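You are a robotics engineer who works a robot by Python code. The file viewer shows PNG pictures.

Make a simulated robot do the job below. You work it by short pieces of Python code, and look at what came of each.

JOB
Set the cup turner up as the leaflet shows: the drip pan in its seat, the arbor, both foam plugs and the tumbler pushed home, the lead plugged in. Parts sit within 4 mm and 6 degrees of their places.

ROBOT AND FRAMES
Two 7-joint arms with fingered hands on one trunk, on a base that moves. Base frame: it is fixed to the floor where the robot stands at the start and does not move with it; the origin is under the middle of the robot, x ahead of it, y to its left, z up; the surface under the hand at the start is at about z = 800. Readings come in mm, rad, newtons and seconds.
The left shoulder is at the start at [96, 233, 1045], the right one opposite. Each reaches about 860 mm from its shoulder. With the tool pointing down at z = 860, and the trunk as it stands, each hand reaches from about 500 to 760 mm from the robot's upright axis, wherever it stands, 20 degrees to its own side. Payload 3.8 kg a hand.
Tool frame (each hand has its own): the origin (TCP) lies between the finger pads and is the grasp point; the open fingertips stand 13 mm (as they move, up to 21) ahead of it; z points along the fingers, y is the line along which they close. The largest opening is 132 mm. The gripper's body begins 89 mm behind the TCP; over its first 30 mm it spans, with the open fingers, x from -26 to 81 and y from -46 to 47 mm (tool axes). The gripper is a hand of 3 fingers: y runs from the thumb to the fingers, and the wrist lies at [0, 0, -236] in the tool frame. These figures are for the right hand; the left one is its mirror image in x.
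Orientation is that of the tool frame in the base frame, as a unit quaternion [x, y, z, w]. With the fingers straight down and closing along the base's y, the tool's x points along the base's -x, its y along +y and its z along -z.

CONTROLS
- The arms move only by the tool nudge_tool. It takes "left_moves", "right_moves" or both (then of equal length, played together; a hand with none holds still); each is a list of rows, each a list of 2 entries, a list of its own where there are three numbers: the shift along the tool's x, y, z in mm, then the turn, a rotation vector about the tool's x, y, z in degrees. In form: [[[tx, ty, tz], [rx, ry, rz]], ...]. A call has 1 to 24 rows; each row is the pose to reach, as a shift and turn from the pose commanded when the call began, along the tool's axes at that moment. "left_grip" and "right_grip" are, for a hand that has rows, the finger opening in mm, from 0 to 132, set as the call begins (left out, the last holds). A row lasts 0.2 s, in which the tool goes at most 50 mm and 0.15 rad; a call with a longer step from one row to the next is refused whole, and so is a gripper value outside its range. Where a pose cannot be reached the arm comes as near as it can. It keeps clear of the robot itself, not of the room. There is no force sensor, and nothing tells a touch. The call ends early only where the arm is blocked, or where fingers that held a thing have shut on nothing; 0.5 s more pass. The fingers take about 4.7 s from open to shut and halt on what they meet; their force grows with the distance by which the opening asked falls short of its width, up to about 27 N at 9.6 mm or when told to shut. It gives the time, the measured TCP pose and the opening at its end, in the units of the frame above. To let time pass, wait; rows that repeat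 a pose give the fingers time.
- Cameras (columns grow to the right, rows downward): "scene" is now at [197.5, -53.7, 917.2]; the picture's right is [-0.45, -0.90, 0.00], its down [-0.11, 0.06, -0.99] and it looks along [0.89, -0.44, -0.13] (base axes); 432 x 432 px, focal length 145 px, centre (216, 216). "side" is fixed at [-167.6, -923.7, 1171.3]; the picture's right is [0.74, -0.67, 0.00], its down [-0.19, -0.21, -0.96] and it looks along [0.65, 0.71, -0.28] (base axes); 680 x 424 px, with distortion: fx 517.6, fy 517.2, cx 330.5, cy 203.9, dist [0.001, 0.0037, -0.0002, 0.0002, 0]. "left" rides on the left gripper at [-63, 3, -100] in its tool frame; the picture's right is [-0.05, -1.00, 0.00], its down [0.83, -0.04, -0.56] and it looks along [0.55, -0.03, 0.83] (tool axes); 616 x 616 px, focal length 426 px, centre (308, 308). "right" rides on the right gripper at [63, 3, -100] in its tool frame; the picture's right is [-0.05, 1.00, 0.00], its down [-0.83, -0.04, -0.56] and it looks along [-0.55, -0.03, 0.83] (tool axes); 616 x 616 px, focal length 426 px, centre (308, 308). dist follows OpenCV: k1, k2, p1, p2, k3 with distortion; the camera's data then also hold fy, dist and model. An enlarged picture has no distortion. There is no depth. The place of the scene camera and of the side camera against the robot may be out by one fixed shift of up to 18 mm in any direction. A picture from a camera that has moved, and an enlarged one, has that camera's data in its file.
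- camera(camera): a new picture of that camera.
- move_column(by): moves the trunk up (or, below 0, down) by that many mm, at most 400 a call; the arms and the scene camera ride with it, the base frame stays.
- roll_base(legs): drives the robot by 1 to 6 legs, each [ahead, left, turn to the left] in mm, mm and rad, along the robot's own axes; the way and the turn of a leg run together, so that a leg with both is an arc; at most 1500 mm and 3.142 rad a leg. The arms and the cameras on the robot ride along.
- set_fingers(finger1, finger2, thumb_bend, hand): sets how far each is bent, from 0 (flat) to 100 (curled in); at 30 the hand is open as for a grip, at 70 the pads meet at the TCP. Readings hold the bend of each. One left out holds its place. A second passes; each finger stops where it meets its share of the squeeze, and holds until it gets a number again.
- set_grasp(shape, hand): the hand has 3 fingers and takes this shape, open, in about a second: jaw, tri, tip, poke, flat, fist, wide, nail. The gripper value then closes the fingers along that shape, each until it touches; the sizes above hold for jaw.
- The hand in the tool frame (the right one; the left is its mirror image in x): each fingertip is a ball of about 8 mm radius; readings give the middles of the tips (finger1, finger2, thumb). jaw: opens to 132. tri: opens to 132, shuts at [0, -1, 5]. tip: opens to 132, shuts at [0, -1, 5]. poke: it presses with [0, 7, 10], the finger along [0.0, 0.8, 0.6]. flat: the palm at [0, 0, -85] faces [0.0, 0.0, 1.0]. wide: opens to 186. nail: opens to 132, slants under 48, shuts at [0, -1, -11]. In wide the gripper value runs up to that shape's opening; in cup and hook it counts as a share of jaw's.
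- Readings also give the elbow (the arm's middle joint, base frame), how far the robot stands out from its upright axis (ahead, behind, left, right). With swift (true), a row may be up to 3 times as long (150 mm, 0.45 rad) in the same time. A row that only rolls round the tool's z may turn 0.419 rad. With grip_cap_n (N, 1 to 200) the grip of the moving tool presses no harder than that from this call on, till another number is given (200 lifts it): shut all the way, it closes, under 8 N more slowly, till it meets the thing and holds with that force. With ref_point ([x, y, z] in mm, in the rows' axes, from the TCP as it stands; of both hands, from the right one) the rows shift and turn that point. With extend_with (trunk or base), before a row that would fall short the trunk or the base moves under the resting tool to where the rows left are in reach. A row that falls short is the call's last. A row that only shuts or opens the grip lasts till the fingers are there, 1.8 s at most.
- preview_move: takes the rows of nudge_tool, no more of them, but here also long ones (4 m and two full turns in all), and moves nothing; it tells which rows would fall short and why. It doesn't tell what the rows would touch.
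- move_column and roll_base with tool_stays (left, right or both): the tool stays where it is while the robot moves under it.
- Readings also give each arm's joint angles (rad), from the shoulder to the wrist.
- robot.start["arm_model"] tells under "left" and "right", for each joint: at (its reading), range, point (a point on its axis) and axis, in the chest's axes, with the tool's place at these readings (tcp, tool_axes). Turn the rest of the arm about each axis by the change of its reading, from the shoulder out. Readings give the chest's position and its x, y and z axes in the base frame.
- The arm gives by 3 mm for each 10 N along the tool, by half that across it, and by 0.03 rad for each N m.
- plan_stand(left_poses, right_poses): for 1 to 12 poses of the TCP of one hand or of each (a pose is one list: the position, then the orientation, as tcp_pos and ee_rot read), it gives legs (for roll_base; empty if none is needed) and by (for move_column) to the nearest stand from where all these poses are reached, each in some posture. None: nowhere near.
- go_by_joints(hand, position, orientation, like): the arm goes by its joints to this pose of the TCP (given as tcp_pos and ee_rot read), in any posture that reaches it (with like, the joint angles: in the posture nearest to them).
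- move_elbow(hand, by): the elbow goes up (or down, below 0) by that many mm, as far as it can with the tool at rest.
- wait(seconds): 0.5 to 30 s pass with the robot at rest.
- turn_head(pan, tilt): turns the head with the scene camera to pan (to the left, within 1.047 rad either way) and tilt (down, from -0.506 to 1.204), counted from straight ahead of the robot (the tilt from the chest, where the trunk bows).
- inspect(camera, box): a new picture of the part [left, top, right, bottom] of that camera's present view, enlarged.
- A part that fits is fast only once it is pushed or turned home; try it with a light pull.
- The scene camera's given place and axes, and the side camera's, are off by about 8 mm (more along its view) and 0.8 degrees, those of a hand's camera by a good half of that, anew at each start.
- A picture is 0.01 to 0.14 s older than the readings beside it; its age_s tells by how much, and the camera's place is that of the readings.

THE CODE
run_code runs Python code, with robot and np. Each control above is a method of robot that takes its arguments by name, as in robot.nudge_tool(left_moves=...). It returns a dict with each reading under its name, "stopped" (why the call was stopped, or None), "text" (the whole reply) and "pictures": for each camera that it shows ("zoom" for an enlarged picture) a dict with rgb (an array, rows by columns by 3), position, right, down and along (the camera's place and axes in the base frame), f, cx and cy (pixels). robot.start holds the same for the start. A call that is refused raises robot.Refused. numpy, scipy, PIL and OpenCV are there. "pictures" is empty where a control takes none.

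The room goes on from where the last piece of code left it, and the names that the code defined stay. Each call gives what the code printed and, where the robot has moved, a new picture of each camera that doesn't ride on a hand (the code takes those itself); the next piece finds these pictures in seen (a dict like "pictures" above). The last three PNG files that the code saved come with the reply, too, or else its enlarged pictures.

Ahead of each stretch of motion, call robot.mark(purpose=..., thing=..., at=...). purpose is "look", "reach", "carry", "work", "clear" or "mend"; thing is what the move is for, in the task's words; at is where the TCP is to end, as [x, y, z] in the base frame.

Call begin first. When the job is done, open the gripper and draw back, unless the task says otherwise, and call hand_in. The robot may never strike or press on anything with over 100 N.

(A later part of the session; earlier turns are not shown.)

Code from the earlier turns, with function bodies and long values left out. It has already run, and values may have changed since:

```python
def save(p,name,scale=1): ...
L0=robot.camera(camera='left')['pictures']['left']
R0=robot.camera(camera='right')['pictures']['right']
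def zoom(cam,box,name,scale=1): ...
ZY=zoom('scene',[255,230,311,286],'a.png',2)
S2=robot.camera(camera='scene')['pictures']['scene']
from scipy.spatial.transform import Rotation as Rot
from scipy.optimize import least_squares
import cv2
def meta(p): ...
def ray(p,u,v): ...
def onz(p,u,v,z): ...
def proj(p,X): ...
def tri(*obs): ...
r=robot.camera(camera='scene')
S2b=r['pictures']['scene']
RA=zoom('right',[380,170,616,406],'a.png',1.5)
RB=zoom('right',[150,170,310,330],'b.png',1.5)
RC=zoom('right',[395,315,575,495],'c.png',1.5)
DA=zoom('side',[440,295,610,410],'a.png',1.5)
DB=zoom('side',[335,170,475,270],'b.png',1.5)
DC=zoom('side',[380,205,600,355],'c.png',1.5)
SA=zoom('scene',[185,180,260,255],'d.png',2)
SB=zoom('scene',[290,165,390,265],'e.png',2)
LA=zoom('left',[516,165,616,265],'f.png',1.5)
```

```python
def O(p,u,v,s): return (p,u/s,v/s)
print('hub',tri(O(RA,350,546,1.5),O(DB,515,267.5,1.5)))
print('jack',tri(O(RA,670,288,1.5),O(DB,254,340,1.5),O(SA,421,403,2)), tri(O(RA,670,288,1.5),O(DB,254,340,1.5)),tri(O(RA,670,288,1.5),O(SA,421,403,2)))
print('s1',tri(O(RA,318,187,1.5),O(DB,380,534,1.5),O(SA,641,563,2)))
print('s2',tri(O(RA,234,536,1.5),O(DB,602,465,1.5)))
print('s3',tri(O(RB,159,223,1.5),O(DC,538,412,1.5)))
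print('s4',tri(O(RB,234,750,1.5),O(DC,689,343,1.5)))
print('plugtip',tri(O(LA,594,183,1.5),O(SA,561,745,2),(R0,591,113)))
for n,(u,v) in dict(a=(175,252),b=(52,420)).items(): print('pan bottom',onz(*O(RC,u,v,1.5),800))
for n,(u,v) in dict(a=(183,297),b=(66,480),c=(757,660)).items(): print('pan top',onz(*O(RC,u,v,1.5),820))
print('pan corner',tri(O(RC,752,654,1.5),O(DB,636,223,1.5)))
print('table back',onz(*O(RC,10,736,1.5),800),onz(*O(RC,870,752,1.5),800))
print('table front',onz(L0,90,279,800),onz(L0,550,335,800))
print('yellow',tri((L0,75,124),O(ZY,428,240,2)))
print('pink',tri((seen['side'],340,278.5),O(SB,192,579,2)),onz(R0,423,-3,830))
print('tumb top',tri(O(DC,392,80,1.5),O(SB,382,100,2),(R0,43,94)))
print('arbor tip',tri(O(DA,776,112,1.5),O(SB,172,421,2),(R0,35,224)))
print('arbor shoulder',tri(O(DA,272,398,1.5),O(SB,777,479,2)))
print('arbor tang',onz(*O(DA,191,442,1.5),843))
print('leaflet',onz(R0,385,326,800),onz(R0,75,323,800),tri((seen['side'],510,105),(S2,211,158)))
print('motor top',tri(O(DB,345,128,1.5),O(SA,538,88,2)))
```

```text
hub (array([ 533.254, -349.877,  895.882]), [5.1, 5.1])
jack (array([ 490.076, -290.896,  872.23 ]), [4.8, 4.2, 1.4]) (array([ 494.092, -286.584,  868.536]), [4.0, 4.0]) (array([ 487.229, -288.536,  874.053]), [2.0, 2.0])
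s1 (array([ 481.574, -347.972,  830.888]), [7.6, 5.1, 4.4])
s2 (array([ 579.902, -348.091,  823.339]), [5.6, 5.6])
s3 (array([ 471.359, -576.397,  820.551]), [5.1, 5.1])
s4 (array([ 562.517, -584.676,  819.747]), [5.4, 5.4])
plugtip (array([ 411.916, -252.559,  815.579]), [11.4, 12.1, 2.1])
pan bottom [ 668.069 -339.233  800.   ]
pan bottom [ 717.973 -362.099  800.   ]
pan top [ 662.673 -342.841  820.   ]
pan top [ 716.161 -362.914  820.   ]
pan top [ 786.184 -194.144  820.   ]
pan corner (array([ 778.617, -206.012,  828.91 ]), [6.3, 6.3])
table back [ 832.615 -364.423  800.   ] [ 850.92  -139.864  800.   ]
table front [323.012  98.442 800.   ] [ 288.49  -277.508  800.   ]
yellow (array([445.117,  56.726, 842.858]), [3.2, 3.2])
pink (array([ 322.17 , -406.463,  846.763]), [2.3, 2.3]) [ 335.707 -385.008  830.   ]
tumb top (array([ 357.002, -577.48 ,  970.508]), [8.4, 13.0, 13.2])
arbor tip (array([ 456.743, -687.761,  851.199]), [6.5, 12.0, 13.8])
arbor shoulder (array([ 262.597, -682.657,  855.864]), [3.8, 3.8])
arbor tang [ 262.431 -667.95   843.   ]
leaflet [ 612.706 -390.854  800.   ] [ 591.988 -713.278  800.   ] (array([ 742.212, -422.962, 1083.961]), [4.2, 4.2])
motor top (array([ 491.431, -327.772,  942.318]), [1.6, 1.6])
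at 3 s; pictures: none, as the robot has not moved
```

```python
AM=robot.start['arm_model']
ST=dict(robot.start)
def unit(v): v=np.array(v,float); return v/np.linalg.norm(v)
def Rzy(z,y):
    z=unit(z); y=np.array(y,float); y=unit(y-z*(y@z)); return np.column_stack([np.cross(y,z),y,z])
def Rzx(z,x):
    z=unit(z); x=np.array(x,float); x=unit(x-z*(x@z)); return np.column_stack([x,np.cross(z,x),z])
def rot(ax,deg): return Rot.from_rotvec(unit(ax)*np.radians(deg)).as_matrix()
def quat(R): return Rot.from_matrix(R).as_quat()
def fk(hand,q,chest=None):
    m=AM[hand]; R=np.eye(3); t=np.zeros(3); pts=[]
    for i in range(7):
        p=np.array(m['point'][i]); Ri=Rot.from_rotvec(unit(m['axis'][i])*(q[i]-m['at'][i])).as_matrix()
        pts.append(R@p+t)
        t=t+R@(p-Ri@p); R=R@Ri
    P=R@np.array(m['tcp'])+t; Rt=R@np.array(m['tool_axes']).T
    cp,C=chest if chest is not None else (np.array(ST['chest position']),np.array(ST['chest axes']).T)
    return cp+C@P, C@Rt, np.array([cp+C@p for p in pts])
P,R,pts=fk('right',ST['right_joint angles']);print(P,R,pts)
def pose(p,R): return [float(x) for x in p]+[float(x) for x in quat(R)]
ax=unit([0.06,1,0]); ex=unit([1,-0.06,0]); up=np.array([0,0,1.])
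T={}
T['pan']=([715,-270,820],Rzy(-up,[0.92,-0.38,0]))
T['seat']=([525,-470,835],Rzy(-up,ex))
T['arbor']=([320,-675,848],Rzy(-up,[0,1,0]))
T['arborin']=([528,-420,896],Rzy(-up,ex))
T['yel']=([445,57,825],Rzx(unit([0.45,0.45,-0.77]),-up))
T['yelin0']=([518,-580,896],Rzx(ax-up,up))
T['yelin1']=([528,-430,896],Rzx(ax-up,up))
T['tumb']=([357,-577,930],Rzx(unit([0.3,-0.64,-0.7]),-up))
T['tumbin0']=([512,-680,896],Rzx(ax-up,up))
T['lead']=([395,-245,815],Rzy(-up,[0.3,1,0]))
T['leadin']=([470,-288,870],Rzy(-up,ax))
for k,(p,R) in T.items():
    r=robot.plan_stand(right_poses=[pose(p,R)]); print(k,r['text'] if isinstance(r,dict) else r)
print(robot.plan_stand(right_poses=[pose(p,R) for p,R in T.values()]))
```

```text
[ 408.55  -460.518 1058.526] [[-1.     0.001  0.001]
 [ 0.001  1.     0.001]
 [-0.001  0.001 -1.   ]] [[  67.064 -173.2   1022.002]
 [  80.786 -240.799 1019.309]
 [  91.18  -326.808 1062.217]
 [ 141.586 -519.134 1173.102]
 [ 229.037 -518.412 1221.007]
 [ 408.404 -460.762 1294.904]
 [ 408.437 -460.705 1239.866]]
pan legs: [[150.0, 0.0, 0.0]]
by: 0.0
seat legs: []
by: 0.0
arbor legs: []
by: 0.0
arborin legs: []
by: 0.0
yel legs: []
by: 0.0
yelin0 legs: [[75.0, -150.0, 0.0]]
by: 0.0
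yelin1 legs: [[75.0, -75.0, 0.0]]
by: 0.0
tumb legs: []
by: 0.0
tumbin0 legs: [[150.0, -225.0, 0.0]]
by: 0.0
lead legs: []
by: 0.0
leadin legs: []
by: 0.0
{'stopped': None, 'text': 'legs: [[0.0, -525.0, 0.0], [0.0, 0.0, 1.047]]\nby: -200.0', 'legs': [[0.0, -525.0, 0.0], [0.0, 0.0, 1.047]], 'by': -200.0, 'pictures': {}}
at 3 s; pictures: scene, side
```

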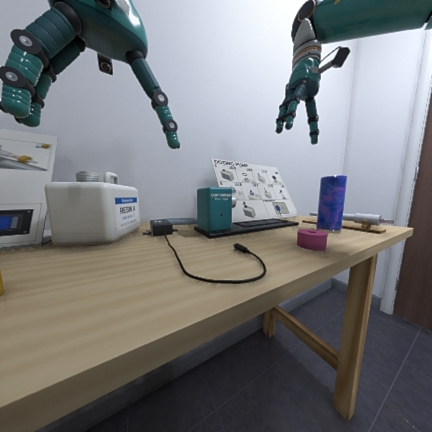

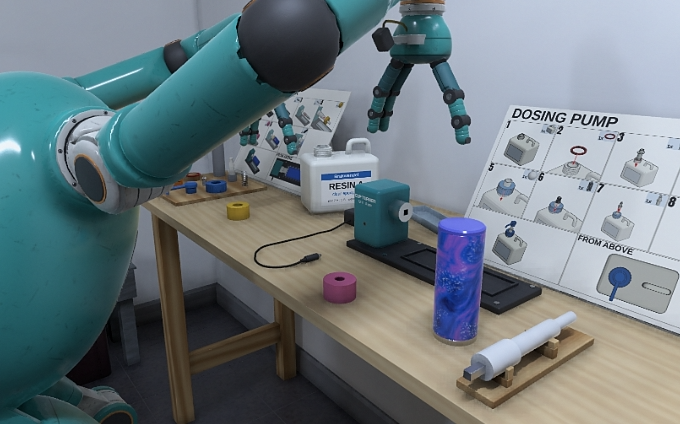

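```python
CMD={h:(np.array(ST[h+'_tcp_pos'],float),Rot.from_quat(ST[h+'_ee_rot']).as_matrix()) for h in('left','right')}
def meas(h,st=None):
    st=st or ST
    return np.array(st[h+'_tcp_pos'],float),Rot.from_quat(st[h+'_ee_rot']).as_matrix()
def torow(base,p,R):
    p0,R0_=base
    return [[float(x) for x in R0_.T@(np.array(p,float)-p0)],[float(x) for x in np.degrees(Rot.from_matrix(R0_.T@R).as_rotvec())]]
def prev(h,poses):
    r=robot.preview_move(**{h+'_moves':[torow(CMD[h],p,R) for p,R in poses]}); return r['text']
for dx in (0,30,50,70,90,110):
    print(dx,prev('right',[([715-dx,-270,920],T['pan'][1]),([715-dx,-270,820],T['pan'][1])]))
```

```text
0 right hand would fall short: row 1, 2 (row 1: joint 2, 7 at its end (1 is at the shoulder); short by 161.0 mm and 0.803 rad; another posture of the arm reaches the last pose; with extend_with the robot looks for a place from which the rows are in reach)
right fingertips at the last pose, as now bent (base frame): [[789.0, -288.0, 815.0], [780.0, -310.0, 815.0], [647.0, -242.0, 816.0]]
30 right hand would fall short: row 1, 2 (row 1: joint 2, 7 at its end (1 is at the shoulder); short by 149.0 mm and 0.803 rad; another posture of the arm reaches the last pose; with extend_with the robot looks for a place from which the rows are in reach)
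right fingertips at the last pose, as now bent (base frame): [[759.0, -288.0, 815.0], [750.0, -310.0, 815.0], [617.0, -242.0, 816.0]]
50 right hand would fall short: row 1, 2 (row 1: joint 2, 7 at its end (1 is at the shoulder); short by 142.0 mm and 0.785 rad; another posture of the arm reaches the last pose; with extend_with the robot looks for a place from which the rows are in reach)
right fingertips at the last pose, as now bent (base frame): [[739.0, -288.0, 815.0], [730.0, -310.0, 815.0], [597.0, -242.0, 816.0]]
70 right hand would fall short: row 1, 2 (row 1: joint 2, 7 at its end (1 is at the shoulder); short by 136.0 mm and 0.785 rad; another posture of the arm reaches the last pose; with extend_with the robot looks for a place from which the rows are in reach)
right fingertips at the last pose, as now bent (base frame): [[719.0, -288.0, 815.0], [710.0, -310.0, 815.0], [577.0, -242.0, 816.0]]
90 right hand would fall short: row 1, 2 (row 1: joint 2, 7 at its end (1 is at the shoulder); short by 130.0 mm and 0.785 rad; another posture of the arm reaches the last pose; with extend_with the robot looks for a place from which the rows are in reach)
right fingertips at the last pose, as now bent (base frame): [[699.0, -288.0, 815.0], [690.0, -310.0, 815.0], [557.0, -242.0, 816.0]]
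110 right hand would fall short: row 1, 2 (row 1: joint 2, 7 at its end (1 is at the shoulder); short by 125.0 mm and 0.785 rad; another posture of the arm reaches the last pose; with extend_with the robot looks for a place from which the rows are in reach)
right fingertips at the last pose, as now bent (base frame): [[679.0, -288.0, 815.0], [670.0, -310.0, 815.0], [537.0, -242.0, 816.0]]
at 3 s; pictures: scene, side
```

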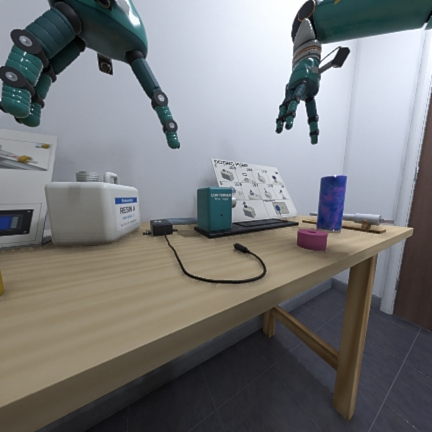

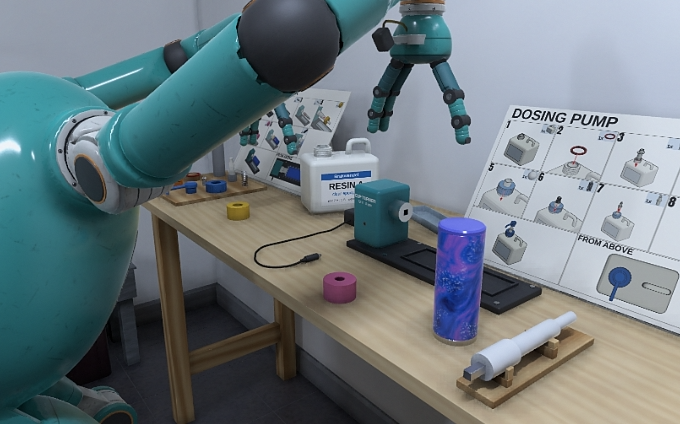

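```python
def az(d): return np.array([np.cos(np.radians(d)),np.sin(np.radians(d)),0.])
Rpan=Rzx(-up,az(-112))
for dx in (0,30,50,70,90):
    print(dx,prev('right',[([715-dx,-270,920],Rpan),([715-dx,-270,820],Rpan)]).split('\n')[0])
for dx,dy in ((0,0),(65,0),(65,-50)):
    print('stand',dx,dy)
    s=np.array([dx,dy,0])
    Rin=Rzx(-up,-ax)
    seqs={'arbor':[([400,-600,1060],Rzx(-up,az(-60))),([320,-680,1000],Rzx(-up,az(0))),([320,-680,848],Rzx(-up,az(0)))],
     'yel':[([450,-300,1060],Rin),([445,57,900],rot([1,0,0],45)@Rin),([445,57,825],rot([1,0,0],45)@Rin),([450,-300,1060],Rin),([515,-590,896],rot(ex,-45)@Rin),([528,-430,896],rot(ex,-45)@Rin)],
     'pink':[([450,-400,1000],Rin),([325,-400,900],Rzx(az(50)-up,-up)),([325,-400,825],Rzx(az(50)-up,-up))],
     'tumb':[([300,-577,1100],Rzx(az(10)-up,-up)),([250,-577,950],Rzx(az(10),-up)),([357,-577,910],Rzx(az(10),-up))],
     'tumbin':[([510,-690,1000],Rin),([510,-690,896],Rin)]}
    for k,v in seqs.items(): print('  ',k,prev('right',[(np.array(p)-s,R) for p,R in v]).split('\n')[0])
```

```text
0 right hand would fall short: row 1, 2 (row 1: joint 2 at its end (1 is at the shoulder); short by 153.0 mm and 0.471 rad; another posture of the arm reaches the last pose; with extend_with the robot looks for a place from which the rows are in reach)
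30 right hand would fall short: row 1, 2 (row 1: joint 2 at its end (1 is at the shoulder); short by 121.0 mm and 0.401 rad; another posture of the arm reaches the last pose; with extend_with the robot looks for a place from which the rows are in reach)
50 right hand would fall short: row 1, 2 (row 1: joint 2 at its end (1 is at the shoulder); short by 100.0 mm and 0.332 rad; another posture of the arm reaches the last pose; with extend_with the robot looks for a place from which the rows are in reach)
70 right hand would fall short: row 1, 2 (row 1: joint 2 at its end (1 is at the shoulder); short by 80.0 mm and 0.262 rad; another posture of the arm reaches the last pose; with extend_with the robot looks for a place from which the rows are in reach)
90 right hand would fall short: row 1, 2 (row 1: joint 2 at its end (1 is at the shoulder); short by 58.0 mm and 0.209 rad; another posture of the arm reaches the last pose; with extend_with the robot looks for a place from which the rows are in reach)
stand 0 0
   arbor right hand would fall short: row 2, 3 (row 2: joint 2, 7 at its end (1 is at the shoulder); short by 20.0 mm and 0.855 rad; another posture of the arm reaches the last pose; with extend_with the robot looks for a place from which the rows are in reach)
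   yel right hand would fall short: row 2, 3, 4 (row 2: the arm would meet the other arm; short by 106.0 mm and 0.227 rad; another posture of the arm reaches the last pose; with extend_with the robot looks for a place from which the rows are in reach)
   pink every row is in reach
   tumb right hand would fall short: row 2, 3 (row 2: joint 1, 2 at its end (1 is at the shoulder); short by 155.0 mm and 0.768 rad; another posture of the arm reaches the last pose; with extend_with the robot looks for a place from which the rows are in reach)
   tumbin right hand would fall short: row 1, 2 (row 1: the arm is stretched; short by 60.0 mm and 0.349 rad; another posture of the arm reaches the last pose; with extend_with the robot looks for a place from which the rows are in reach)
stand 65 0
   arbor right hand would fall short: row 2, 3 (row 2: joint 2, 7 at its end (1 is at the shoulder); short by 24.0 mm and 0.977 rad; another posture of the arm reaches the last pose; with extend_with the robot looks for a place from which the rows are in reach)
   yel right hand would fall short: row 2, 3, 4 (row 2: the arm would meet the other arm; short by 64.0 mm and 0.14 rad; another posture of the arm reaches the last pose; with extend_with the robot looks for a place from which the rows are in reach)
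   pink every row is in reach
   tumb right hand would fall short: row 1, 2, 3 (row 1: joint 2, 6 at its end (1 is at the shoulder); short by 36.0 mm and 0.14 rad; another posture of the arm reaches the last pose; with extend_with the robot looks for a place from which the rows are in reach)
   tumbin right hand would fall short: row 1 (row 1: the arm is stretched; short by 6.0 mm and 0.035 rad; another posture of the arm reaches the last pose; with extend_with the robot looks for a place from which the rows are in reach)
stand 65 -50
   arbor right hand would fall short: row 2, 3 (row 2: joint 2, 7 at its end (1 is at the shoulder); short by 31.0 mm and 1.292 rad; another posture of the arm reaches the last pose; with extend_with the robot looks for a place from which the rows are in reach)
   yel right hand would fall short: row 2, 3, 4 (row 2: the arm would meet the other arm; short by 132.0 mm and 0.279 rad; another posture of the arm reaches the last pose; with extend_with the robot looks for a place from which the rows are in reach)
   pink every row is in reach
   tumb right hand would fall short: row 1, 2, 3 (row 1: joint 2, 6 at its end (1 is at the shoulder); short by 32.0 mm and 0.14 rad; another posture of the arm reaches the last pose; with extend_with the robot looks for a place from which the rows are in reach)
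   tumbin every row is in reach
at 3 s; pictures: scene, side
```

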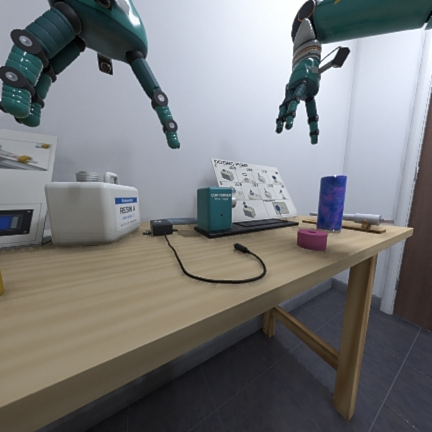

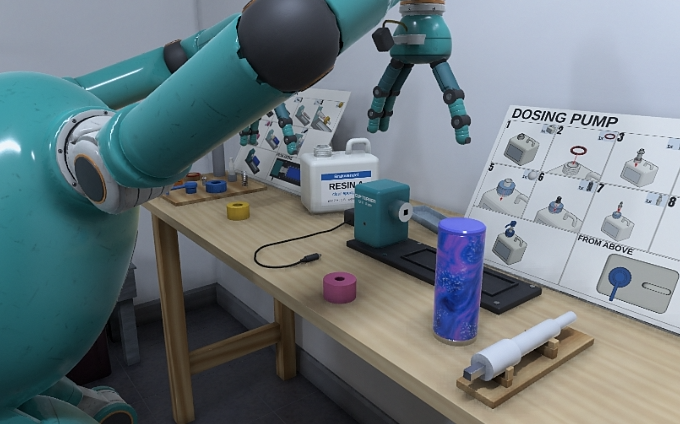

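```python
CH0=(np.array(ST['chest position']),np.array(ST['chest axes']).T)
def ik(h,p,R,q0,chest=None,wc=0.3,wq=0.05):
    rg=np.array(AM[h]['range']); mid=rg.mean(1); half=(rg[:,1]-rg[:,0])/2
    q0=np.clip(q0,rg[:,0]+0.031,rg[:,1]-0.031)
    def f(q):
        P,Rt,_=fk(h,q,chest)
        return np.r_[(P-p)*0.2,Rot.from_matrix(Rt@R.T).as_rotvec()*60,wc*((q-mid)/half)**3,wq*(q-q0)]
    s=least_squares(f,q0,bounds=(rg[:,0]+0.03,rg[:,1]-0.03),max_nfev=60)
    P,Rt,pts=fk(h,s.x,chest)
    return s.x,np.linalg.norm(P-p),np.degrees(Rot.from_matrix(Rt@R.T).magnitude()),pts
Rin=Rzx(-up,-ax)
SEQ=[('panup',[690,-290,980],Rpan),('pan',[715,-270,820],Rpan),('seat',[525,-470,835],Rin),('mid',[400,-620,1050],Rzx(-up,az(-50))),('arbor',[320,-680,848],Rzx(-up,az(0))),('mid',[400,-620,1050],Rzx(-up,az(-50))),('arbin',[528,-430,896],Rin),
('yel',[445,57,825],rot([1,0,0],45)@Rin),('mid',[450,-300,1000],Rin),('y0',[515,-590,896],rot(ex,-45)@Rin),('y1',[528,-430,896],rot(ex,-45)@Rin),('pink',[325,-400,825],Rzx(az(50)-up,-up)),('y0',[515,-590,896],rot(ex,-45)@Rin),
('tumb45',[357,-577,930],Rzx(az(30)-up,up)),('tumb',[357,-577,910],Rzx(az(30),up)),('tin',[510,-690,896],Rin),('lead',[395,-245,815],Rzx(-up,az(160))),('jack',[465,-288,870],Rzx(-up,-ex))]
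for stand in ([70,0,0],[70,-60,0]):
    print(stand)
    q=np.array([2.3,0.7,-1.1,1.0,-1.2,1.7,0.])
    for n,p,R in SEQ:
        q,e,a,pts=ik('right',np.array(p,float),R,q,(CH0[0]+stand,CH0[1]))
        print(n,q.round(2),round(e,1),round(a,1),'elbow',pts[3].round(),'wrist',pts[5].round())
```

```text
[70, 0, 0]
panup [ 2.39  1.17 -1.61  1.14 -1.23  1.72  0.86] 0.0 0.0 elbow [ 417. -399. 1161.] wrist [ 690. -290. 1216.]
pan [ 2.09  1.08 -1.56  1.17 -1.35  1.46  0.91] 0.0 0.0 elbow [ 444. -394. 1084.] wrist [ 715. -270. 1056.]
seat [ 1.62  1.89 -1.18  1.8  -1.33  1.41  0.4 ] 0.0 0.0 elbow [ 237. -541. 1111.] wrist [ 525. -470. 1071.]
mid [ 1.23  2.35 -0.74  1.35 -0.99  1.77 -1.03] 0.0 0.0 elbow [ 136. -502. 1210.] wrist [ 400. -620. 1286.]
arbor [ 1.41  2.41 -1.54  1.61 -0.95  1.15 -2.14] 0.0 0.0 elbow [  98. -509. 1189.] wrist [ 320. -680. 1084.]
mid [ 1.2   2.36 -0.73  1.34 -0.96  1.76 -1.05] 0.0 0.0 elbow [ 136. -499. 1214.] wrist [ 400. -620. 1286.]
arbin [ 0.19  2.14  0.28  1.74 -1.08  1.38  0.42] 0.0 0.0 elbow [ 242. -508. 1174.] wrist [ 528. -430. 1132.]
yel [-1.12  2.54  1.56  2.25 -1.51  0.46  1.48] 38.1 2.6 elbow [ 381. -435. 1079.] wrist [ 434. -153.  995.]
mid [ 0.3   2.15  0.68  2.02 -0.92  1.66  0.88] 0.0 0.0 elbow [ 232. -500. 1193.] wrist [ 450. -300. 1236.]
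y0 [ 0.03  2.21  0.22  1.81 -1.78  1.53  0.61] 0.0 0.0 elbow [ 260. -498. 1179.] wrist [ 525. -423. 1063.]
y1 [-0.36  2.45  0.76  1.9  -1.58  1.71  0.95] 0.0 0.0 elbow [ 331. -437. 1191.] wrist [ 538. -263. 1063.]
pink [-0.52  0.77  1.11  2.32 -1.15  1.32  0.61] 0.0 0.0 elbow [ -71. -476.  932.] wrist [ 218. -528.  992.]
y0 [-0.01  2.17  0.29  1.81 -1.81  1.57  0.6 ] 0.0 0.0 elbow [ 257. -504. 1170.] wrist [ 525. -423. 1063.]
tumb45 [-0.43  1.    1.44  1.8  -1.12  1.55 -2.38] 0.0 0.0 elbow [ -15. -523.  960.] wrist [ 212. -661. 1097.]
tumb [ 0.03  0.6   1.38  1.64 -0.9   1.56 -2.68] 0.0 0.0 elbow [  26. -448.  799.] wrist [ 152. -695.  910.]
tin [-0.38  2.16  0.35  0.78 -0.81  1.47 -0.52] 0.0 0.0 elbow [ 271. -510. 1142.] wrist [ 510. -690. 1132.]
lead [ 0.19  2.54  0.23  2.48 -1.11  0.76  2.97] 1.0 0.2 elbow [ 268. -420. 1259.] wrist [ 396. -246. 1052.]
jack [-0.01  2.2   0.61  2.17 -1.13  1.26  2.51] 0.0 0.0 elbow [ 262. -493. 1185.] wrist [ 465. -288. 1106.]
[70, -60, 0]
panup [ 2.41  1.07 -1.6   1.16 -1.21  1.71  0.98] 0.0 0.0 elbow [ 432. -432. 1165.] wrist [ 690. -290. 1216.]
pan [ 2.12  0.98 -1.57  1.18 -1.34  1.45  1.02] 0.0 0.0 elbow [ 460. -423. 1085.] wrist [ 715. -270. 1056.]
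seat [ 1.73  1.83 -1.23  1.93 -1.36  1.43  0.6 ] 0.0 0.0 elbow [ 256. -597. 1106.] wrist [ 525. -470. 1071.]
mid [ 1.38  2.36 -0.73  1.58 -0.99  1.8  -0.81] 0.0 0.0 elbow [ 118. -564. 1204.] wrist [ 400. -620. 1286.]
arbor [ 1.49  2.5  -1.52  1.86 -1.07  1.15 -1.93] 0.0 0.0 elbow [  70. -558. 1194.] wrist [ 320. -680. 1084.]
mid [ 1.35  2.38 -0.72  1.58 -0.97  1.78 -0.82] 0.0 0.0 elbow [ 118. -561. 1208.] wrist [ 400. -620. 1286.]
arbin [ 0.    2.2   0.52  1.83 -1.07  1.35  0.58] 0.0 0.0 elbow [ 261. -554. 1183.] wrist [ 528. -430. 1132.]
yel [-1.11  2.54  1.57  2.28 -1.59  0.42  1.58] 89.6 5.6 elbow [ 381. -495. 1081.] wrist [ 425. -210. 1000.]
mid [ 0.01  2.27  1.01  2.02 -0.89  1.59  1.03] 0.0 0.0 elbow [ 264. -533. 1211.] wrist [ 450. -300. 1236.]
y0 [-0.11  2.27  0.41  1.9  -1.71  1.61  0.75] 0.0 0.0 elbow [ 280. -541. 1187.] wrist [ 525. -423. 1063.]
y1 [-0.54  2.54  1.02  1.89 -1.54  1.83  1.07] 0.0 0.0 elbow [ 360. -476. 1175.] wrist [ 538. -263. 1063.]
pink [-1.12  1.05  1.11  2.48 -0.88  0.67  0.38] 3.9 0.6 elbow [ -53. -559. 1110.] wrist [ 220. -533.  991.]
y0 [-0.16  2.24  0.49  1.89 -1.74  1.64  0.74] 0.0 0.0 elbow [ 279. -547. 1178.] wrist [ 525. -423. 1063.]
tumb45 [-0.43  0.92  1.45  2.04 -1.13  1.49 -2.21] 0.0 0.0 elbow [ -30. -571.  947.] wrist [ 212. -661. 1097.]
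tumb [ 0.03  0.45  1.37  1.9  -0.93  1.48 -2.59] 0.0 0.0 elbow [  11. -469.  775.] wrist [ 152. -695.  910.]
tin [ 0.07  1.95  0.36  1.18 -1.22  1.57 -0.16] 0.0 0.0 elbow [ 226. -598. 1121.] wrist [ 510. -690. 1132.]
lead [ 0.03  2.54  0.48  2.41 -1.01  0.81  2.97] 19.7 4.6 elbow [ 293. -474. 1248.] wrist [ 412. -274. 1060.]
jack [-0.23  2.34  0.88  2.17 -1.11  1.21  2.67] 0.0 0.0 elbow [ 299. -520. 1198.] wrist [ 465. -288. 1106.]
at 3 s; pictures: none, as the robot has not moved
```

```python
def ikA(h,p,R,q0,chest=None,wc=0.3,wq=0.05,q2max=1.35):
    rg=np.array(AM[h]['range']); rg[1,1]=q2max; mid=rg.mean(1); half=(rg[:,1]-rg[:,0])/2
    q0=np.clip(q0,rg[:,0]+0.031,rg[:,1]-0.031)
    def f(q):
        P,Rt,_=fk(h,q,chest)
        return np.r_[(P-p)*0.2,Rot.from_matrix(Rt@R.T).as_rotvec()*60,wc*((q-mid)/half)**3,wq*(q-q0)]
    s=least_squares(f,q0,bounds=(rg[:,0]+0.03,rg[:,1]-0.03),max_nfev=60)
    P,Rt,pts=fk(h,s.x,chest)
    return s.x,np.linalg.norm(P-p),np.degrees(Rot.from_matrix(Rt@R.T).magnitude()),pts
for stand in ([70,0,0],[70,-60,0]):
    print(stand)
    q=np.array([2.3,0.7,-1.1,1.0,-1.2,1.7,0.])
    for n,p,R in SEQ:
        q,e,a,pts=ikA('right',np.array(p,float),R,q,(CH0[0]+stand,CH0[1]))
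        print(n,q.round(2),round(e,1),round(a,1),'elbow',pts[3].round(),'wrist',pts[5].round())
B1=zoom('side',[0,100,330,424],'a.png',1.5)
B2=zoom('left',[40,250,406,616],'b.png',1.5)
```

```text
[70, 0, 0]
panup [ 2.4   1.17 -1.63  1.14 -1.22  1.72  0.86] 0.0 0.0 elbow [ 417. -399. 1163.] wrist [ 690. -290. 1216.]
pan [ 2.09  1.08 -1.56  1.17 -1.35  1.46  0.91] 0.0 0.0 elbow [ 444. -394. 1084.] wrist [ 715. -270. 1056.]
seat [ 2.57  1.32 -2.54  1.31 -0.9   1.31  0.17] 80.5 12.1 elbow [ 375. -443. 1172.] wrist [ 650. -439. 1054.]
mid [ 2.55  1.32 -2.54  0.06 -0.98  1.98 -1.57] 131.6 8.1 elbow [ 377. -444. 1168.] wrist [ 545. -652. 1303.]
arbor [ 1.67  1.32 -2.54  0.06 -0.34  1.8  -2.51] 148.3 22.3 elbow [ 362. -491. 1000.] wrist [ 541. -731. 1009.]
mid [ 2.55  1.32 -2.54  0.06 -0.98  1.98 -1.57] 131.6 8.1 elbow [ 377. -444. 1168.] wrist [ 545. -652. 1303.]
arbin [ 2.79  1.32 -2.54  1.44 -0.94  1.42  0.33] 74.0 10.9 elbow [ 355. -436. 1211.] wrist [ 637. -383. 1128.]
yel [ 1.66  1.02 -1.12  2.3  -1.78  0.85  1.71] 0.0 0.0 elbow [ 434. -409.  977.] wrist [ 445. -110.  992.]
mid [ 2.94  1.32 -2.11  1.88 -0.93  1.66  0.97] 79.1 11.8 elbow [ 334. -426. 1244.] wrist [ 536. -207. 1227.]
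y0 [ 2.61  1.32 -2.54  1.55 -1.68  1.58  0.66] 72.2 10.1 elbow [ 372. -442. 1179.] wrist [ 625. -382. 1031.]
y1 [ 2.85  1.31 -2.54  2.03 -1.6   1.62  1.03] 0.0 0.0 elbow [ 349. -432. 1222.] wrist [ 538. -263. 1063.]
pink [ 2.28  1.32 -2.54  2.48 -2.83  0.73  2.96] 270.9 24.7 elbow [ 388. -456. 1116.] wrist [ 372. -261.  889.]
y0 [ 2.61  1.32 -2.54  1.55 -1.68  1.58  0.66] 72.2 10.1 elbow [ 372. -442. 1179.] wrist [ 625. -382. 1030.]
tumb45 [ 2.94  1.32 -2.54  2.48 -1.91  1.29 -0.25] 316.7 47.6 elbow [ 337. -433. 1234.] wrist [ 417. -212. 1049.]
tumb [ 2.51  1.32 -2.54  2.48 -2.83  1.73  0.75] 315.4 64.8 elbow [ 380. -446. 1160.] wrist [ 400. -243.  941.]
tin [ 2.04  1.32 -2.54  0.06 -0.47  1.76 -0.78] 40.3 6.1 elbow [ 387. -470. 1067.] wrist [ 575. -694. 1128.]
lead [ 2.92  1.32 -2.54  2.36 -1.19  0.97  2.97] 35.0 8.0 elbow [ 339. -433. 1231.] wrist [ 453. -222. 1053.]
jack [ 2.94  1.32 -2.52  2.15 -1.13  1.1   2.57] 45.0 6.2 elbow [ 337. -433. 1234.] wrist [ 508. -240. 1082.]
[70, -60, 0]
panup [ 2.42  1.07 -1.61  1.16 -1.2   1.7   0.98] 0.0 0.0 elbow [ 431. -432. 1166.] wrist [ 690. -290. 1216.]
pan [ 2.12  0.98 -1.57  1.18 -1.34  1.45  1.02] 0.0 0.0 elbow [ 460. -423. 1085.] wrist [ 715. -270. 1056.]
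seat [ 2.7   1.32 -2.54  1.62 -1.02  1.21  0.48] 66.3 10.0 elbow [ 364. -499. 1195.] wrist [ 616. -415. 1057.]
mid [ 2.65  1.32 -2.54  0.24 -0.95  1.98 -1.41] 163.7 6.2 elbow [ 369. -501. 1186.] wrist [ 568. -689. 1305.]
arbor [ 1.71  1.32 -2.54  0.06 -0.32  1.89 -2.5 ] 160.5 23.9 elbow [ 366. -549. 1007.] wrist [ 547. -786. 1023.]
mid [ 2.65  1.32 -2.54  0.24 -0.95  1.98 -1.41] 163.7 6.2 elbow [ 369. -501. 1186.] wrist [ 568. -689. 1305.]
arbin [ 2.9   1.32 -2.54  1.71 -0.99  1.31  0.58] 54.6 8.2 elbow [ 341. -494. 1228.] wrist [ 598. -376. 1129.]
yel [ 2.53  0.78 -2.07  2.19  0.79 -0.15 -0.48] 0.0 0.0 elbow [ 455. -342. 1181.] wrist [ 445. -110.  992.]
mid [ 2.94  1.32 -1.99  2.01  2.23 -1.59 -2.  ] 49.4 7.4 elbow [ 332. -484. 1247.] wrist [ 493. -233. 1232.]
y0 [ 2.71  1.32 -2.54  1.8   1.47 -1.64 -2.28] 51.9 7.0 elbow [ 363. -499. 1197.] wrist [ 587. -380. 1037.]
y1 [ 2.69  1.24 -2.27  2.04  1.61 -1.75 -1.99] 0.0 0.0 elbow [ 380. -473. 1206.] wrist [ 538. -263. 1063.]
pink [ 2.16  1.32 -2.54  2.48 -0.12 -0.69  0.08] 253.1 13.3 elbow [ 389. -523. 1091.] wrist [ 352. -331.  865.]
y0 [ 2.71  1.32 -2.54  1.8   1.47 -1.64 -2.28] 51.9 7.0 elbow [ 363. -499. 1197.] wrist [ 587. -380. 1037.]
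tumb45 [ 2.66  1.32 -2.54  2.48  0.75 -1.24 -2.97] 309.6 40.9 elbow [ 368. -500. 1187.] wrist [ 411. -292.  977.]
tumb [-1.01  1.04  0.8   1.87 -2.77 -1.08 -0.68] 0.0 0.0 elbow [ -58. -562. 1076.] wrist [ 152. -695.  910.]
tin [ 0.59  1.32  0.6   1.42 -2.02  1.98 -0.14] 42.0 8.3 elbow [ 228. -606.  943.] wrist [ 478. -683. 1088.]
lead [ 0.87  1.08 -0.09  2.45 -1.67  1.98  2.97] 62.9 11.3 elbow [ 294. -553.  875.] wrist [ 421. -325. 1021.]
jack [ 1.4   1.25 -0.43  2.28 -1.43  1.98  2.95] 0.0 0.0 elbow [ 368. -544.  985.] wrist [ 465. -288. 1106.]
at 3 s; pictures: a.png, b.png
```

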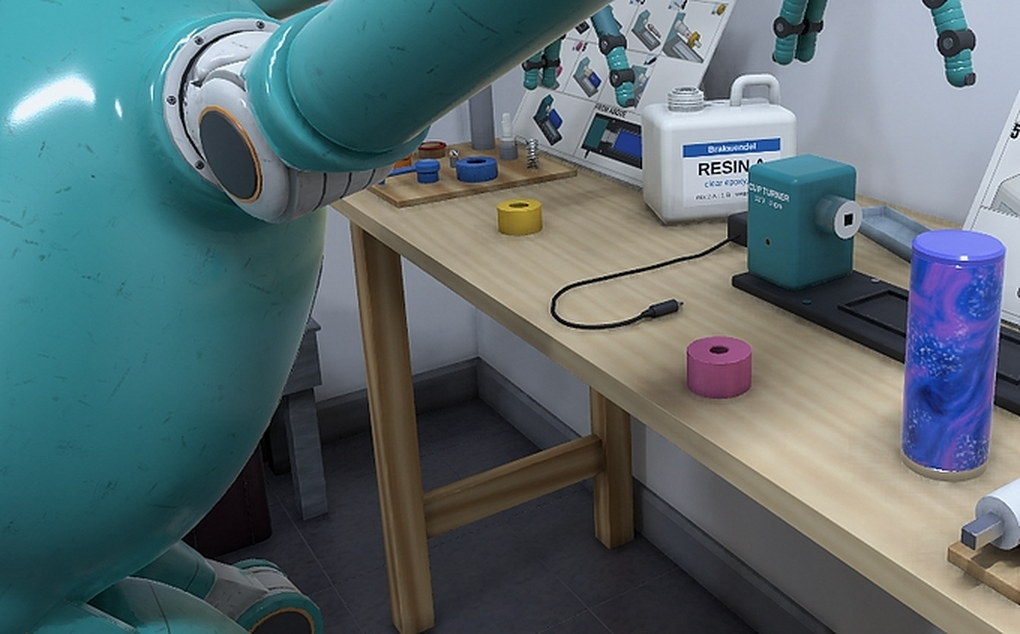

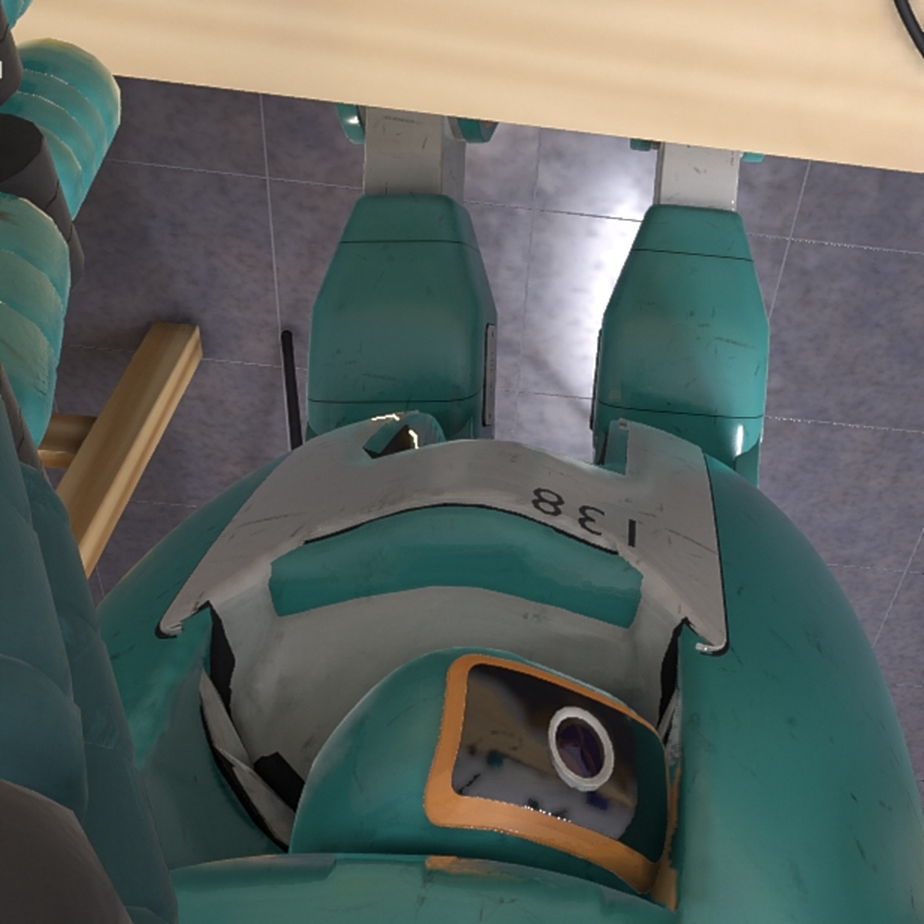

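```python
def rodr(a,t):
    K=np.array([[0,-a[2],a[1]],[a[2],0,-a[0]],[-a[1],a[0],0]]);return np.eye(3)+np.sin(t)*K+(1-np.cos(t))*K@K
AMn={h:dict(at=np.array(m['at']),pt=np.array(m['point']),ax=np.array([unit(a) for a in m['axis']]),tcp=np.array(m['tcp']),Rt=np.array(m['tool_axes']).T,rg=np.array(m['range'])) for h,m in AM.items()}
def fkj(h,q,chest):
    m=AMn[h];cp,C=chest;R=C.copy();t=np.array(cp,float);pts=np.zeros((7,3));axs=np.zeros((7,3))
    for i in range(7):
        p=m['pt'][i];Ri=rodr(m['ax'][i],q[i]-m['at'][i]);pts[i]=R@p+t;axs[i]=R@m['ax'][i];t=t+R@(p-Ri@p);R=R@Ri
    P=R@m['tcp']+t
    J=np.vstack([np.cross(axs,P-pts).T/300,axs.T])
    return P,R@m['Rt'],pts,J
def logR(R):
    v=np.array([R[2,1]-R[1,2],R[0,2]-R[2,0],R[1,0]-R[0,1]])/2;s=np.linalg.norm(v);c=(np.trace(R)-1)/2
    return v if s<1e-9 else v/s*np.arctan2(s,c)
def track(h,q,p,R,chest,n=25):
    m=AMn[h];rg=m['rg'];mid=rg.mean(1);half=(rg[:,1]-rg[:,0])/2
    P0,R0_,_,_=fkj(h,q,chest);rv=Rot.from_matrix(R0_.T@R).as_rotvec();q=np.array(q,float);worst=0;mm=9
    for k in range(1,n+1):
        pt=P0+(np.array(p)-P0)*k/n;Rt=R0_@Rot.from_rotvec(rv*k/n).as_matrix()
        for it in range(6):
            P,Rc,pts,J=fkj(h,q,chest);e=np.r_[(pt-P)/300,logR(Rt@Rc.T)]
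            Ji=J.T@np.linalg.inv(J@J.T+1e-4*np.eye(6))
            g=-((q-mid)/half)**5*0.06*(it<4)
            q=np.clip(q+Ji@e+(np.eye(7)-Ji@J)@g,rg[:,0]+.02,rg[:,1]-.02)
        P,Rc,pts,J=fkj(h,q,chest);worst=max(worst,np.linalg.norm(pt-P)+300*np.linalg.norm(logR(Rt@Rc.T)));mm=min(mm,(half-abs(q-mid)).min())
    return q,worst,mm,pts
def chest_at(x,y,hd,dz=0):
    Rz=rot(up,np.degrees(hd));return (Rz@CH0[0]+[x,y,dz],Rz@CH0[1])
def runseq(h,seq,chest,q=None,verbose=True):
    q=np.array(ST[h+'_joint angles']) if q is None else q;out=[]
    for n,p,R in seq:
        q,w,mm,pts=track(h,q,p,R,chest);out.append((n,round(w)))
        if verbose: print('  ',h,n,q.round(2),'err',round(w,1),'marg',round(mm,2),'elb',pts[3].round(),'wr',pts[5].round())
    return q,out
Rpull=rot(ex,-45)@Rin
LS=[('panup',[690,-260,960],Rzx(-up,az(68))),('pan',[715,-270,820],Rzx(-up,az(68))),('seat',[525,-470,835],Rzx(-up,ax)),('mid',[480,-100,1000],Rzx(-up,ax)),('yel',[445,57,825],rot([1,0,0],45)@Rzx(-up,ax)),('mid',[480,-300,1020],Rzx(-up,ax)),('y0',[515,-590,896],rot(ex,-45)@Rzx(-up,ax)),('y1',[528,-430,896],rot(ex,-45)@Rzx(-up,ax)),
('mid',[420,-400,980],Rzx(-up,az(140))),('pink',[325,-400,825],Rzx(az(200)-up,up)),('mid',[420,-400,980],Rzx(-up,az(140))),('y0',[515,-590,896],rot(ex,-45)@Rzx(-up,ax)),('lead',[395,-245,815],Rzx(-up,az(-20))),('jack',[465,-288,870],Rzx(-up,ex))]
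RS=[('mid',[400,-700,1000],Rzx(-up,az(-90))),('arbor',[320,-680,848],Rzx(-up,az(0))),('mid',[450,-680,1000],Rzx(-up,az(-50))),('arbin',[528,-430,896],Rin),('mid',[450,-650,1000],Rin),('tumb45',[357,-577,930],Rzx(az(70)-up,-up)),('tin',[510,-690,896],Rin)]
for st in ((70,-260,-0.06),(70,-220,-0.2),(50,-200,-0.35)):
    print(st);c=chest_at(*st);runseq('left',LS,c);runseq('right',RS,c)
```

```text
(70, -260, -0.06)
   left panup [ 2.37  0.63 -1.43  0.95 -1.29  1.73 -2.61] err 0.0 marg 0.21 elb [ 488.  -46. 1143.] wr [ 690. -260. 1196.]
   left pan [ 2.17  0.54 -1.49  0.89 -1.39  1.51 -2.65] err 0.0 marg 0.29 elb [ 502.  -60. 1069.] wr [ 715. -270. 1056.]
   left seat [ 2.33  0.19 -1.48  1.12 -1.33  1.48 -1.73] err 0.0 marg 0.4 elb [ 466. -178. 1093.] wr [ 525. -470. 1071.]
   left mid [ 2.41  1.4  -1.26  2.09 -1.03  1.75 -1.85] err 0.0 marg 0.26 elb [ 391.  178. 1169.] wr [ 480. -100. 1236.]
   left yel [ 2.27  1.28 -1.91  2.4  -1.59  1.89 -1.58] err 0.0 marg 0.11 elb [ 429.  157. 1126.] wr [ 445. -110.  992.]
   left mid [ 2.57  0.79 -1.35  1.7  -1.03  1.67 -1.63] err 0.0 marg 0.12 elb [ 456.   -5. 1212.] wr [ 480. -300. 1256.]
   left y0 [ 2.12  0.31 -1.23  1.35 -1.52  0.87 -1.67] err 0.0 marg 0.37 elb [ 490. -127. 1040.] wr [ 525. -423. 1063.]
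   left y1 [ 1.95  0.77 -1.15  1.82 -1.49  0.9  -1.69] err 0.0 marg 0.69 elb [ 499.   31. 1029.] wr [ 538. -263. 1063.]
   left mid [ 2.54  0.47 -1.28  1.62 -1.12  1.63 -0.47] err 0.0 marg 0.38 elb [ 462. -105. 1187.] wr [ 420. -400. 1216.]
   left pink [ 2.03  0.54 -1.42  1.78 -0.87  1.13  0.31] err 0.0 marg 0.39 elb [ 504.  -47. 1027.] wr [ 482. -343.  992.]
   left mid [ 2.53  0.47 -1.28  1.62 -1.13  1.63 -0.47] err 0.0 marg 0.38 elb [ 462. -105. 1187.] wr [ 420. -400. 1216.]
   left y0 [ 2.08  0.29 -1.19  1.35 -1.56  0.9  -1.67] err 0.0 marg 0.41 elb [ 490. -128. 1030.] wr [ 525. -423. 1063.]
   left lead [ 2.06  0.82 -1.3   2.32 -1.51  1.53 -2.98] err 18.9 marg 0.02 elb [ 497.   36. 1062.] wr [ 395. -245. 1051.]
   left jack [ 2.17  0.76 -1.26  1.99 -1.39  1.6  -2.98] err 3.9 marg 0.02 elb [ 498.    9. 1093.] wr [ 465. -288. 1106.]
   right mid [ 1.32  2.27 -0.52  2.   -0.94  1.65  0.34] err 0.0 marg 0.03 elb [ 113. -775. 1197.] wr [ 400. -700. 1236.]
   right arbor [ 1.64  2.43 -1.25  2.49 -1.25  1.22 -1.14] err 5.7 marg 0.02 elb [  51. -772. 1177.] wr [ 321. -682. 1085.]
   right mid [ 1.6   1.88 -0.57  1.91 -1.14  1.91 -0.13] err 0.0 marg 0.04 elb [ 202. -806. 1127.] wr [ 450. -680. 1236.]
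   right arbin [ 2.15  1.19 -1.29  1.97 -1.32  1.61  1.27] err 0.0 marg 0.1 elb [ 397. -698. 1113.] wr [ 528. -430. 1132.]
   right mid [ 2.22  1.86 -1.19  1.99 -1.12  1.87  0.72] err 0.0 marg 0.14 elb [ 212. -801. 1136.] wr [ 450. -650. 1236.]
   right tumb45 [ 1.98  2.53 -1.52  2.39 -0.55  1.07  0.32] err 0.0 marg 0.03 elb [   5. -771. 1131.] wr [ 300. -734. 1097.]
   right tin [ 1.77  1.79 -1.07  1.86 -1.31  1.62  0.55] err 0.0 marg 0.06 elb [ 234. -804. 1109.] wr [ 510. -690. 1132.]
(70, -220, -0.2)
   left panup [ 2.35  0.77 -1.44  1.09 -1.29  1.72 -2.48] err 0.0 marg 0.21 elb [ 518.  -21. 1145.] wr [ 690. -260. 1196.]
   left pan [ 2.15  0.69 -1.51  1.05 -1.38  1.49 -2.51] err 0.0 marg 0.3 elb [ 533.  -34. 1074.] wr [ 715. -270. 1056.]
   left seat [ 2.31  0.26 -1.49  1.12 -1.33  1.48 -1.67] err 0.0 marg 0.52 elb [ 486. -174. 1093.] wr [ 525. -470. 1071.]
   left mid [ 2.41  1.47 -1.24  2.17 -1.    1.75 -1.7 ] err 0.0 marg 0.26 elb [ 435.  188. 1168.] wr [ 480. -100. 1236.]
   left yel [ 2.23  1.33 -1.88  2.48 -1.5   1.91 -1.41] err 0.0 marg 0.03 elb [ 476.  159. 1120.] wr [ 445. -110.  992.]
   left mid [ 2.57  0.84 -1.36  1.73 -1.03  1.67 -1.52] err 0.0 marg 0.05 elb [ 489.   -5. 1211.] wr [ 480. -300. 1256.]
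   left y0 [ 2.11  0.38 -1.25  1.36 -1.57  0.85 -1.57] err 0.0 marg 0.36 elb [ 514. -125. 1044.] wr [ 525. -423. 1063.]
   left y1 [ 1.95  0.86 -1.18  1.88 -1.57  0.87 -1.54] err 0.0 marg 0.64 elb [ 533.   35. 1038.] wr [ 538. -263. 1063.]
   left mid [ 2.52  0.51 -1.29  1.6  -1.13  1.64 -0.39] err 0.0 marg 0.37 elb [ 485. -110. 1185.] wr [ 420. -400. 1216.]
   left pink [ 2.    0.6  -1.4   1.8  -0.91  1.07  0.4 ] err 0.0 marg 0.38 elb [ 533.  -50. 1023.] wr [ 482. -343.  992.]
   left mid [ 2.52  0.51 -1.29  1.6  -1.13  1.63 -0.39] err 0.0 marg 0.37 elb [ 485. -110. 1185.] wr [ 420. -400. 1216.]
   left y0 [ 2.09  0.37 -1.21  1.36 -1.61  0.88 -1.57] err 0.0 marg 0.4 elb [ 514. -125. 1036.] wr [ 525. -423. 1063.]
   left lead [ 2.08  0.84 -1.33  2.33 -1.5   1.5  -2.91] err 0.0 marg 0.09 elb [ 533.   20. 1071.] wr [ 395. -245. 1051.]
   left jack [ 2.19  0.82 -1.3   2.01 -1.37  1.56 -2.89] err 0.0 marg 0.09 elb [ 529.    4. 1103.] wr [ 465. -288. 1106.]
   right mid [ 0.66  2.18  0.11  1.79 -0.97  1.65  0.23] err 0.0 marg 0.08 elb [ 107. -742. 1197.] wr [ 400. -700. 1236.]
   right arbor [ 1.26  2.26 -0.88  2.33 -1.19  1.17 -1.25] err 0.0 marg 0.19 elb [  47. -742. 1189.] wr [ 320. -680. 1084.]
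   right mid [ 1.83  1.65 -0.75  1.75 -1.28  1.99 -0.24] err 3.0 marg 0.02 elb [ 198. -774. 1107.] wr [ 450. -680. 1236.]
   right arbin [ 2.23  1.1  -1.4   1.85 -1.3   1.56  1.1 ] err 0.0 marg 0.04 elb [ 354. -673. 1126.] wr [ 528. -430. 1132.]
   right mid [ 2.31  1.69 -1.33  1.83 -1.18  1.85  0.57] err 0.0 marg 0.16 elb [ 190. -766. 1145.] wr [ 450. -650. 1236.]
   right tumb45 [ 1.9   2.29 -1.44  2.23 -0.52  1.1   0.26] err 0.0 marg 0.19 elb [   4. -754. 1138.] wr [ 300. -734. 1097.]
   right tin [ 1.93  1.58 -1.21  1.67 -1.37  1.66  0.42] err 0.0 marg 0.3 elb [ 223. -768. 1100.] wr [ 510. -690. 1132.]
(50, -200, -0.35)
   left panup [ 2.32  0.94 -1.45  1.16 -1.29  1.72 -2.44] err 0.0 marg 0.21 elb [ 528.  -14. 1143.] wr [ 690. -260. 1196.]
   left pan [ 2.11  0.87 -1.51  1.12 -1.38  1.49 -2.47] err 0.0 marg 0.3 elb [ 543.  -26. 1076.] wr [ 715. -270. 1056.]
   left seat [ 2.27  0.42 -1.51  1.17 -1.34  1.47 -1.62] err 0.0 marg 0.52 elb [ 498. -173. 1093.] wr [ 525. -470. 1071.]
   left mid [ 2.39  1.62 -1.23  2.2  -0.99  1.78 -1.66] err 0.0 marg 0.23 elb [ 447.  187. 1159.] wr [ 480. -100. 1236.]
   left yel [ 2.12  1.5  -1.79  2.49 -1.5   1.95 -1.38] err 12.4 marg 0.02 elb [ 484.  164. 1106.] wr [ 452. -111.  992.]
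   left mid [ 2.54  0.98 -1.38  1.76 -1.04  1.7  -1.47] err 0.0 marg 0.03 elb [ 502.   -6. 1204.] wr [ 480. -300. 1256.]
   left y0 [ 2.08  0.54 -1.26  1.41 -1.59  0.84 -1.52] err 0.0 marg 0.34 elb [ 525. -125. 1047.] wr [ 525. -423. 1063.]
   left y1 [ 1.92  1.02 -1.17  1.92 -1.57  0.85 -1.5 ] err 0.0 marg 0.59 elb [ 542.   35. 1044.] wr [ 538. -263. 1063.]
   left mid [ 2.49  0.64 -1.32  1.64 -1.14  1.65 -0.35] err 0.0 marg 0.36 elb [ 496. -113. 1182.] wr [ 420. -400. 1216.]
   left pink [ 1.97  0.75 -1.39  1.84 -0.92  1.04  0.42] err 0.0 marg 0.38 elb [ 543.  -52. 1026.] wr [ 482. -343.  992.]
   left mid [ 2.49  0.64 -1.32  1.64 -1.14  1.64 -0.35] err 0.0 marg 0.36 elb [ 496. -113. 1182.] wr [ 420. -400. 1216.]
   left y0 [ 2.06  0.53 -1.23  1.41 -1.62  0.87 -1.52] err 0.0 marg 0.39 elb [ 525. -125. 1040.] wr [ 525. -423. 1063.]
   left lead [ 2.04  0.98 -1.32  2.37 -1.5   1.5  -2.87] err 0.0 marg 0.13 elb [ 543.   14. 1071.] wr [ 395. -245. 1051.]
   left jack [ 2.16  0.97 -1.3   2.05 -1.36  1.56 -2.86] err 0.0 marg 0.13 elb [ 539.    2. 1103.] wr [ 465. -288. 1106.]
   right mid [-0.03  2.4   0.66  1.49 -0.89  1.55  0.06] err 0.0 marg 0.1 elb [ 101. -694. 1223.] wr [ 400. -700. 1236.]
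   right arbor [-0.12  2.05  0.63  2.03 -1.24  1.33 -1.24] err 0.0 marg 0.18 elb [  36. -749. 1146.] wr [ 320. -680. 1084.]
   right mid [-0.23  2.53  0.84  1.32 -0.87  1.56 -0.64] err 0.0 marg 0.03 elb [ 151. -675. 1220.] wr [ 450. -680. 1236.]
   right arbin [-0.71  2.55  1.47  1.52 -1.16  1.44  0.82] err 251.7 marg 0.02 elb [ 192. -692. 1157.] wr [ 472. -588. 1168.]
   right mid [-0.36  2.49  1.1   1.38 -0.98  1.63  0.26] err 0.0 marg 0.02 elb [ 155. -686. 1204.] wr [ 450. -650. 1236.]
   right tumb45 [-0.3   1.9   0.87  1.93 -0.57  1.14  0.33] err 0.0 marg 0.09 elb [   2. -759. 1115.] wr [ 300. -734. 1097.]
   right tin [-0.63  2.55  1.05  1.15 -0.98  1.41  0.09] err 67.2 marg 0.02 elb [ 188. -693. 1160.] wr [ 484. -731. 1137.]
at 3 s; pictures: none, as the robot has not moved
```

```python
def hires(cam,k=3):
    W,H={'left':(616,616),'right':(616,616),'scene':(432,432),'side':(680,424)}[cam]
    base=robot.camera(camera=cam)['pictures'][cam]
    f=base['f']*k;cx=base['cx']*k;cy=base['cy']*k
    out=np.zeros((H*k,W*k,3),np.uint8)
    for i in range(k):
        for j in range(k):
            z=robot.inspect(camera=cam,box=[int(W*j/k),int(H*i/k),int(np.ceil(W*(j+1)/k)),int(np.ceil(H*(i+1)/k))])['pictures']['zoom']
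            s=f/z['f'];M=np.array([[s,0,cx-s*z['cx']+0.5*(s-1)],[0,s,cy-s*z['cy']+0.5*(s-1)]])
            im=np.asarray(z['rgb']).astype(np.uint8)
            w=cv2.warpAffine(im,M,(W*k,H*k),borderMode=cv2.BORDER_REPLICATE);m=cv2.warpAffine(np.ones(im.shape[:2],np.uint8),M,(W*k,H*k),flags=cv2.INTER_NEAREST)
            out[m>0]=w[m>0]
    p={a:base[a] for a in('position','right','down','along')};p.update(rgb=out,f=f,cx=cx,cy=cy,cam=cam,stand=STAND);return p
STAND=0
HR0=hires('right');HL0=hires('left');HS0=hires('scene',4);HD0=hires('side')
def upd(r):
    for k,v in r.items():
        if k not in('pictures',): ST[k]=v
    return r
robot.mark(purpose='reach',thing='drip pan',at=[484,-361,987])
r=upd(robot.roll_base(legs=[[82,-224,-0.15]]));print(r['text'])
STAND=1
```

```text
clock: 6.2
left_tcp_pos: [483.9, -358.1, 987.6]
left_ee_rot: [0.074, 0.997, 0.0, 0.0]
left_gripper_width: 131.9
left_shape: jaw
left_bend: [30.0, 30.0, 30.0]
left_fingertips: [[-12.5, 74.2, 4.9], [12.0, 74.1, 4.7], [0.1, -75.6, 3.6]]
left_joint angles: [2.361, 0.569, -1.134, 1.545, -1.274, 1.81, -0.009]
left_elbow: [496.1, -69.1, 1145.0]
right_tcp_pos: [399.6, -745.3, 1058.7]
right_ee_rot: [0.074, 0.997, 0.0, 0.0]
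right_gripper_width: 132.0
right_shape: jaw
right_bend: [30.0, 30.0, 30.0]
right_fingertips: [[11.6, 74.3, 5.3], [-11.9, 74.0, 5.0], [0.8, -75.0, 4.3]]
right_joint angles: [0.705, 2.075, 0.25, 1.567, -1.075, 1.944, 1.883]
right_elbow: [128.3, -761.6, 1174.3]
trunk travel left (down, up): [-334.0, 148.0]
robot x, y, heading: [66.9, -228.0, -0.143]
stands out: [522.0, 281.0, 303.0, 592.0]
chest position: [113.1, -236.0, 1033.0]
chest axes: [[0.8538, -0.1263, -0.505], [0.1466, 0.9892, 0.0004], [0.4995, -0.0743, 0.8631]]
head pan, tilt: [-0.602, 0.126]
at 6 s; pictures: scene, side, 115_zoom.png, 116_zoom.png, 117_zoom.png
```

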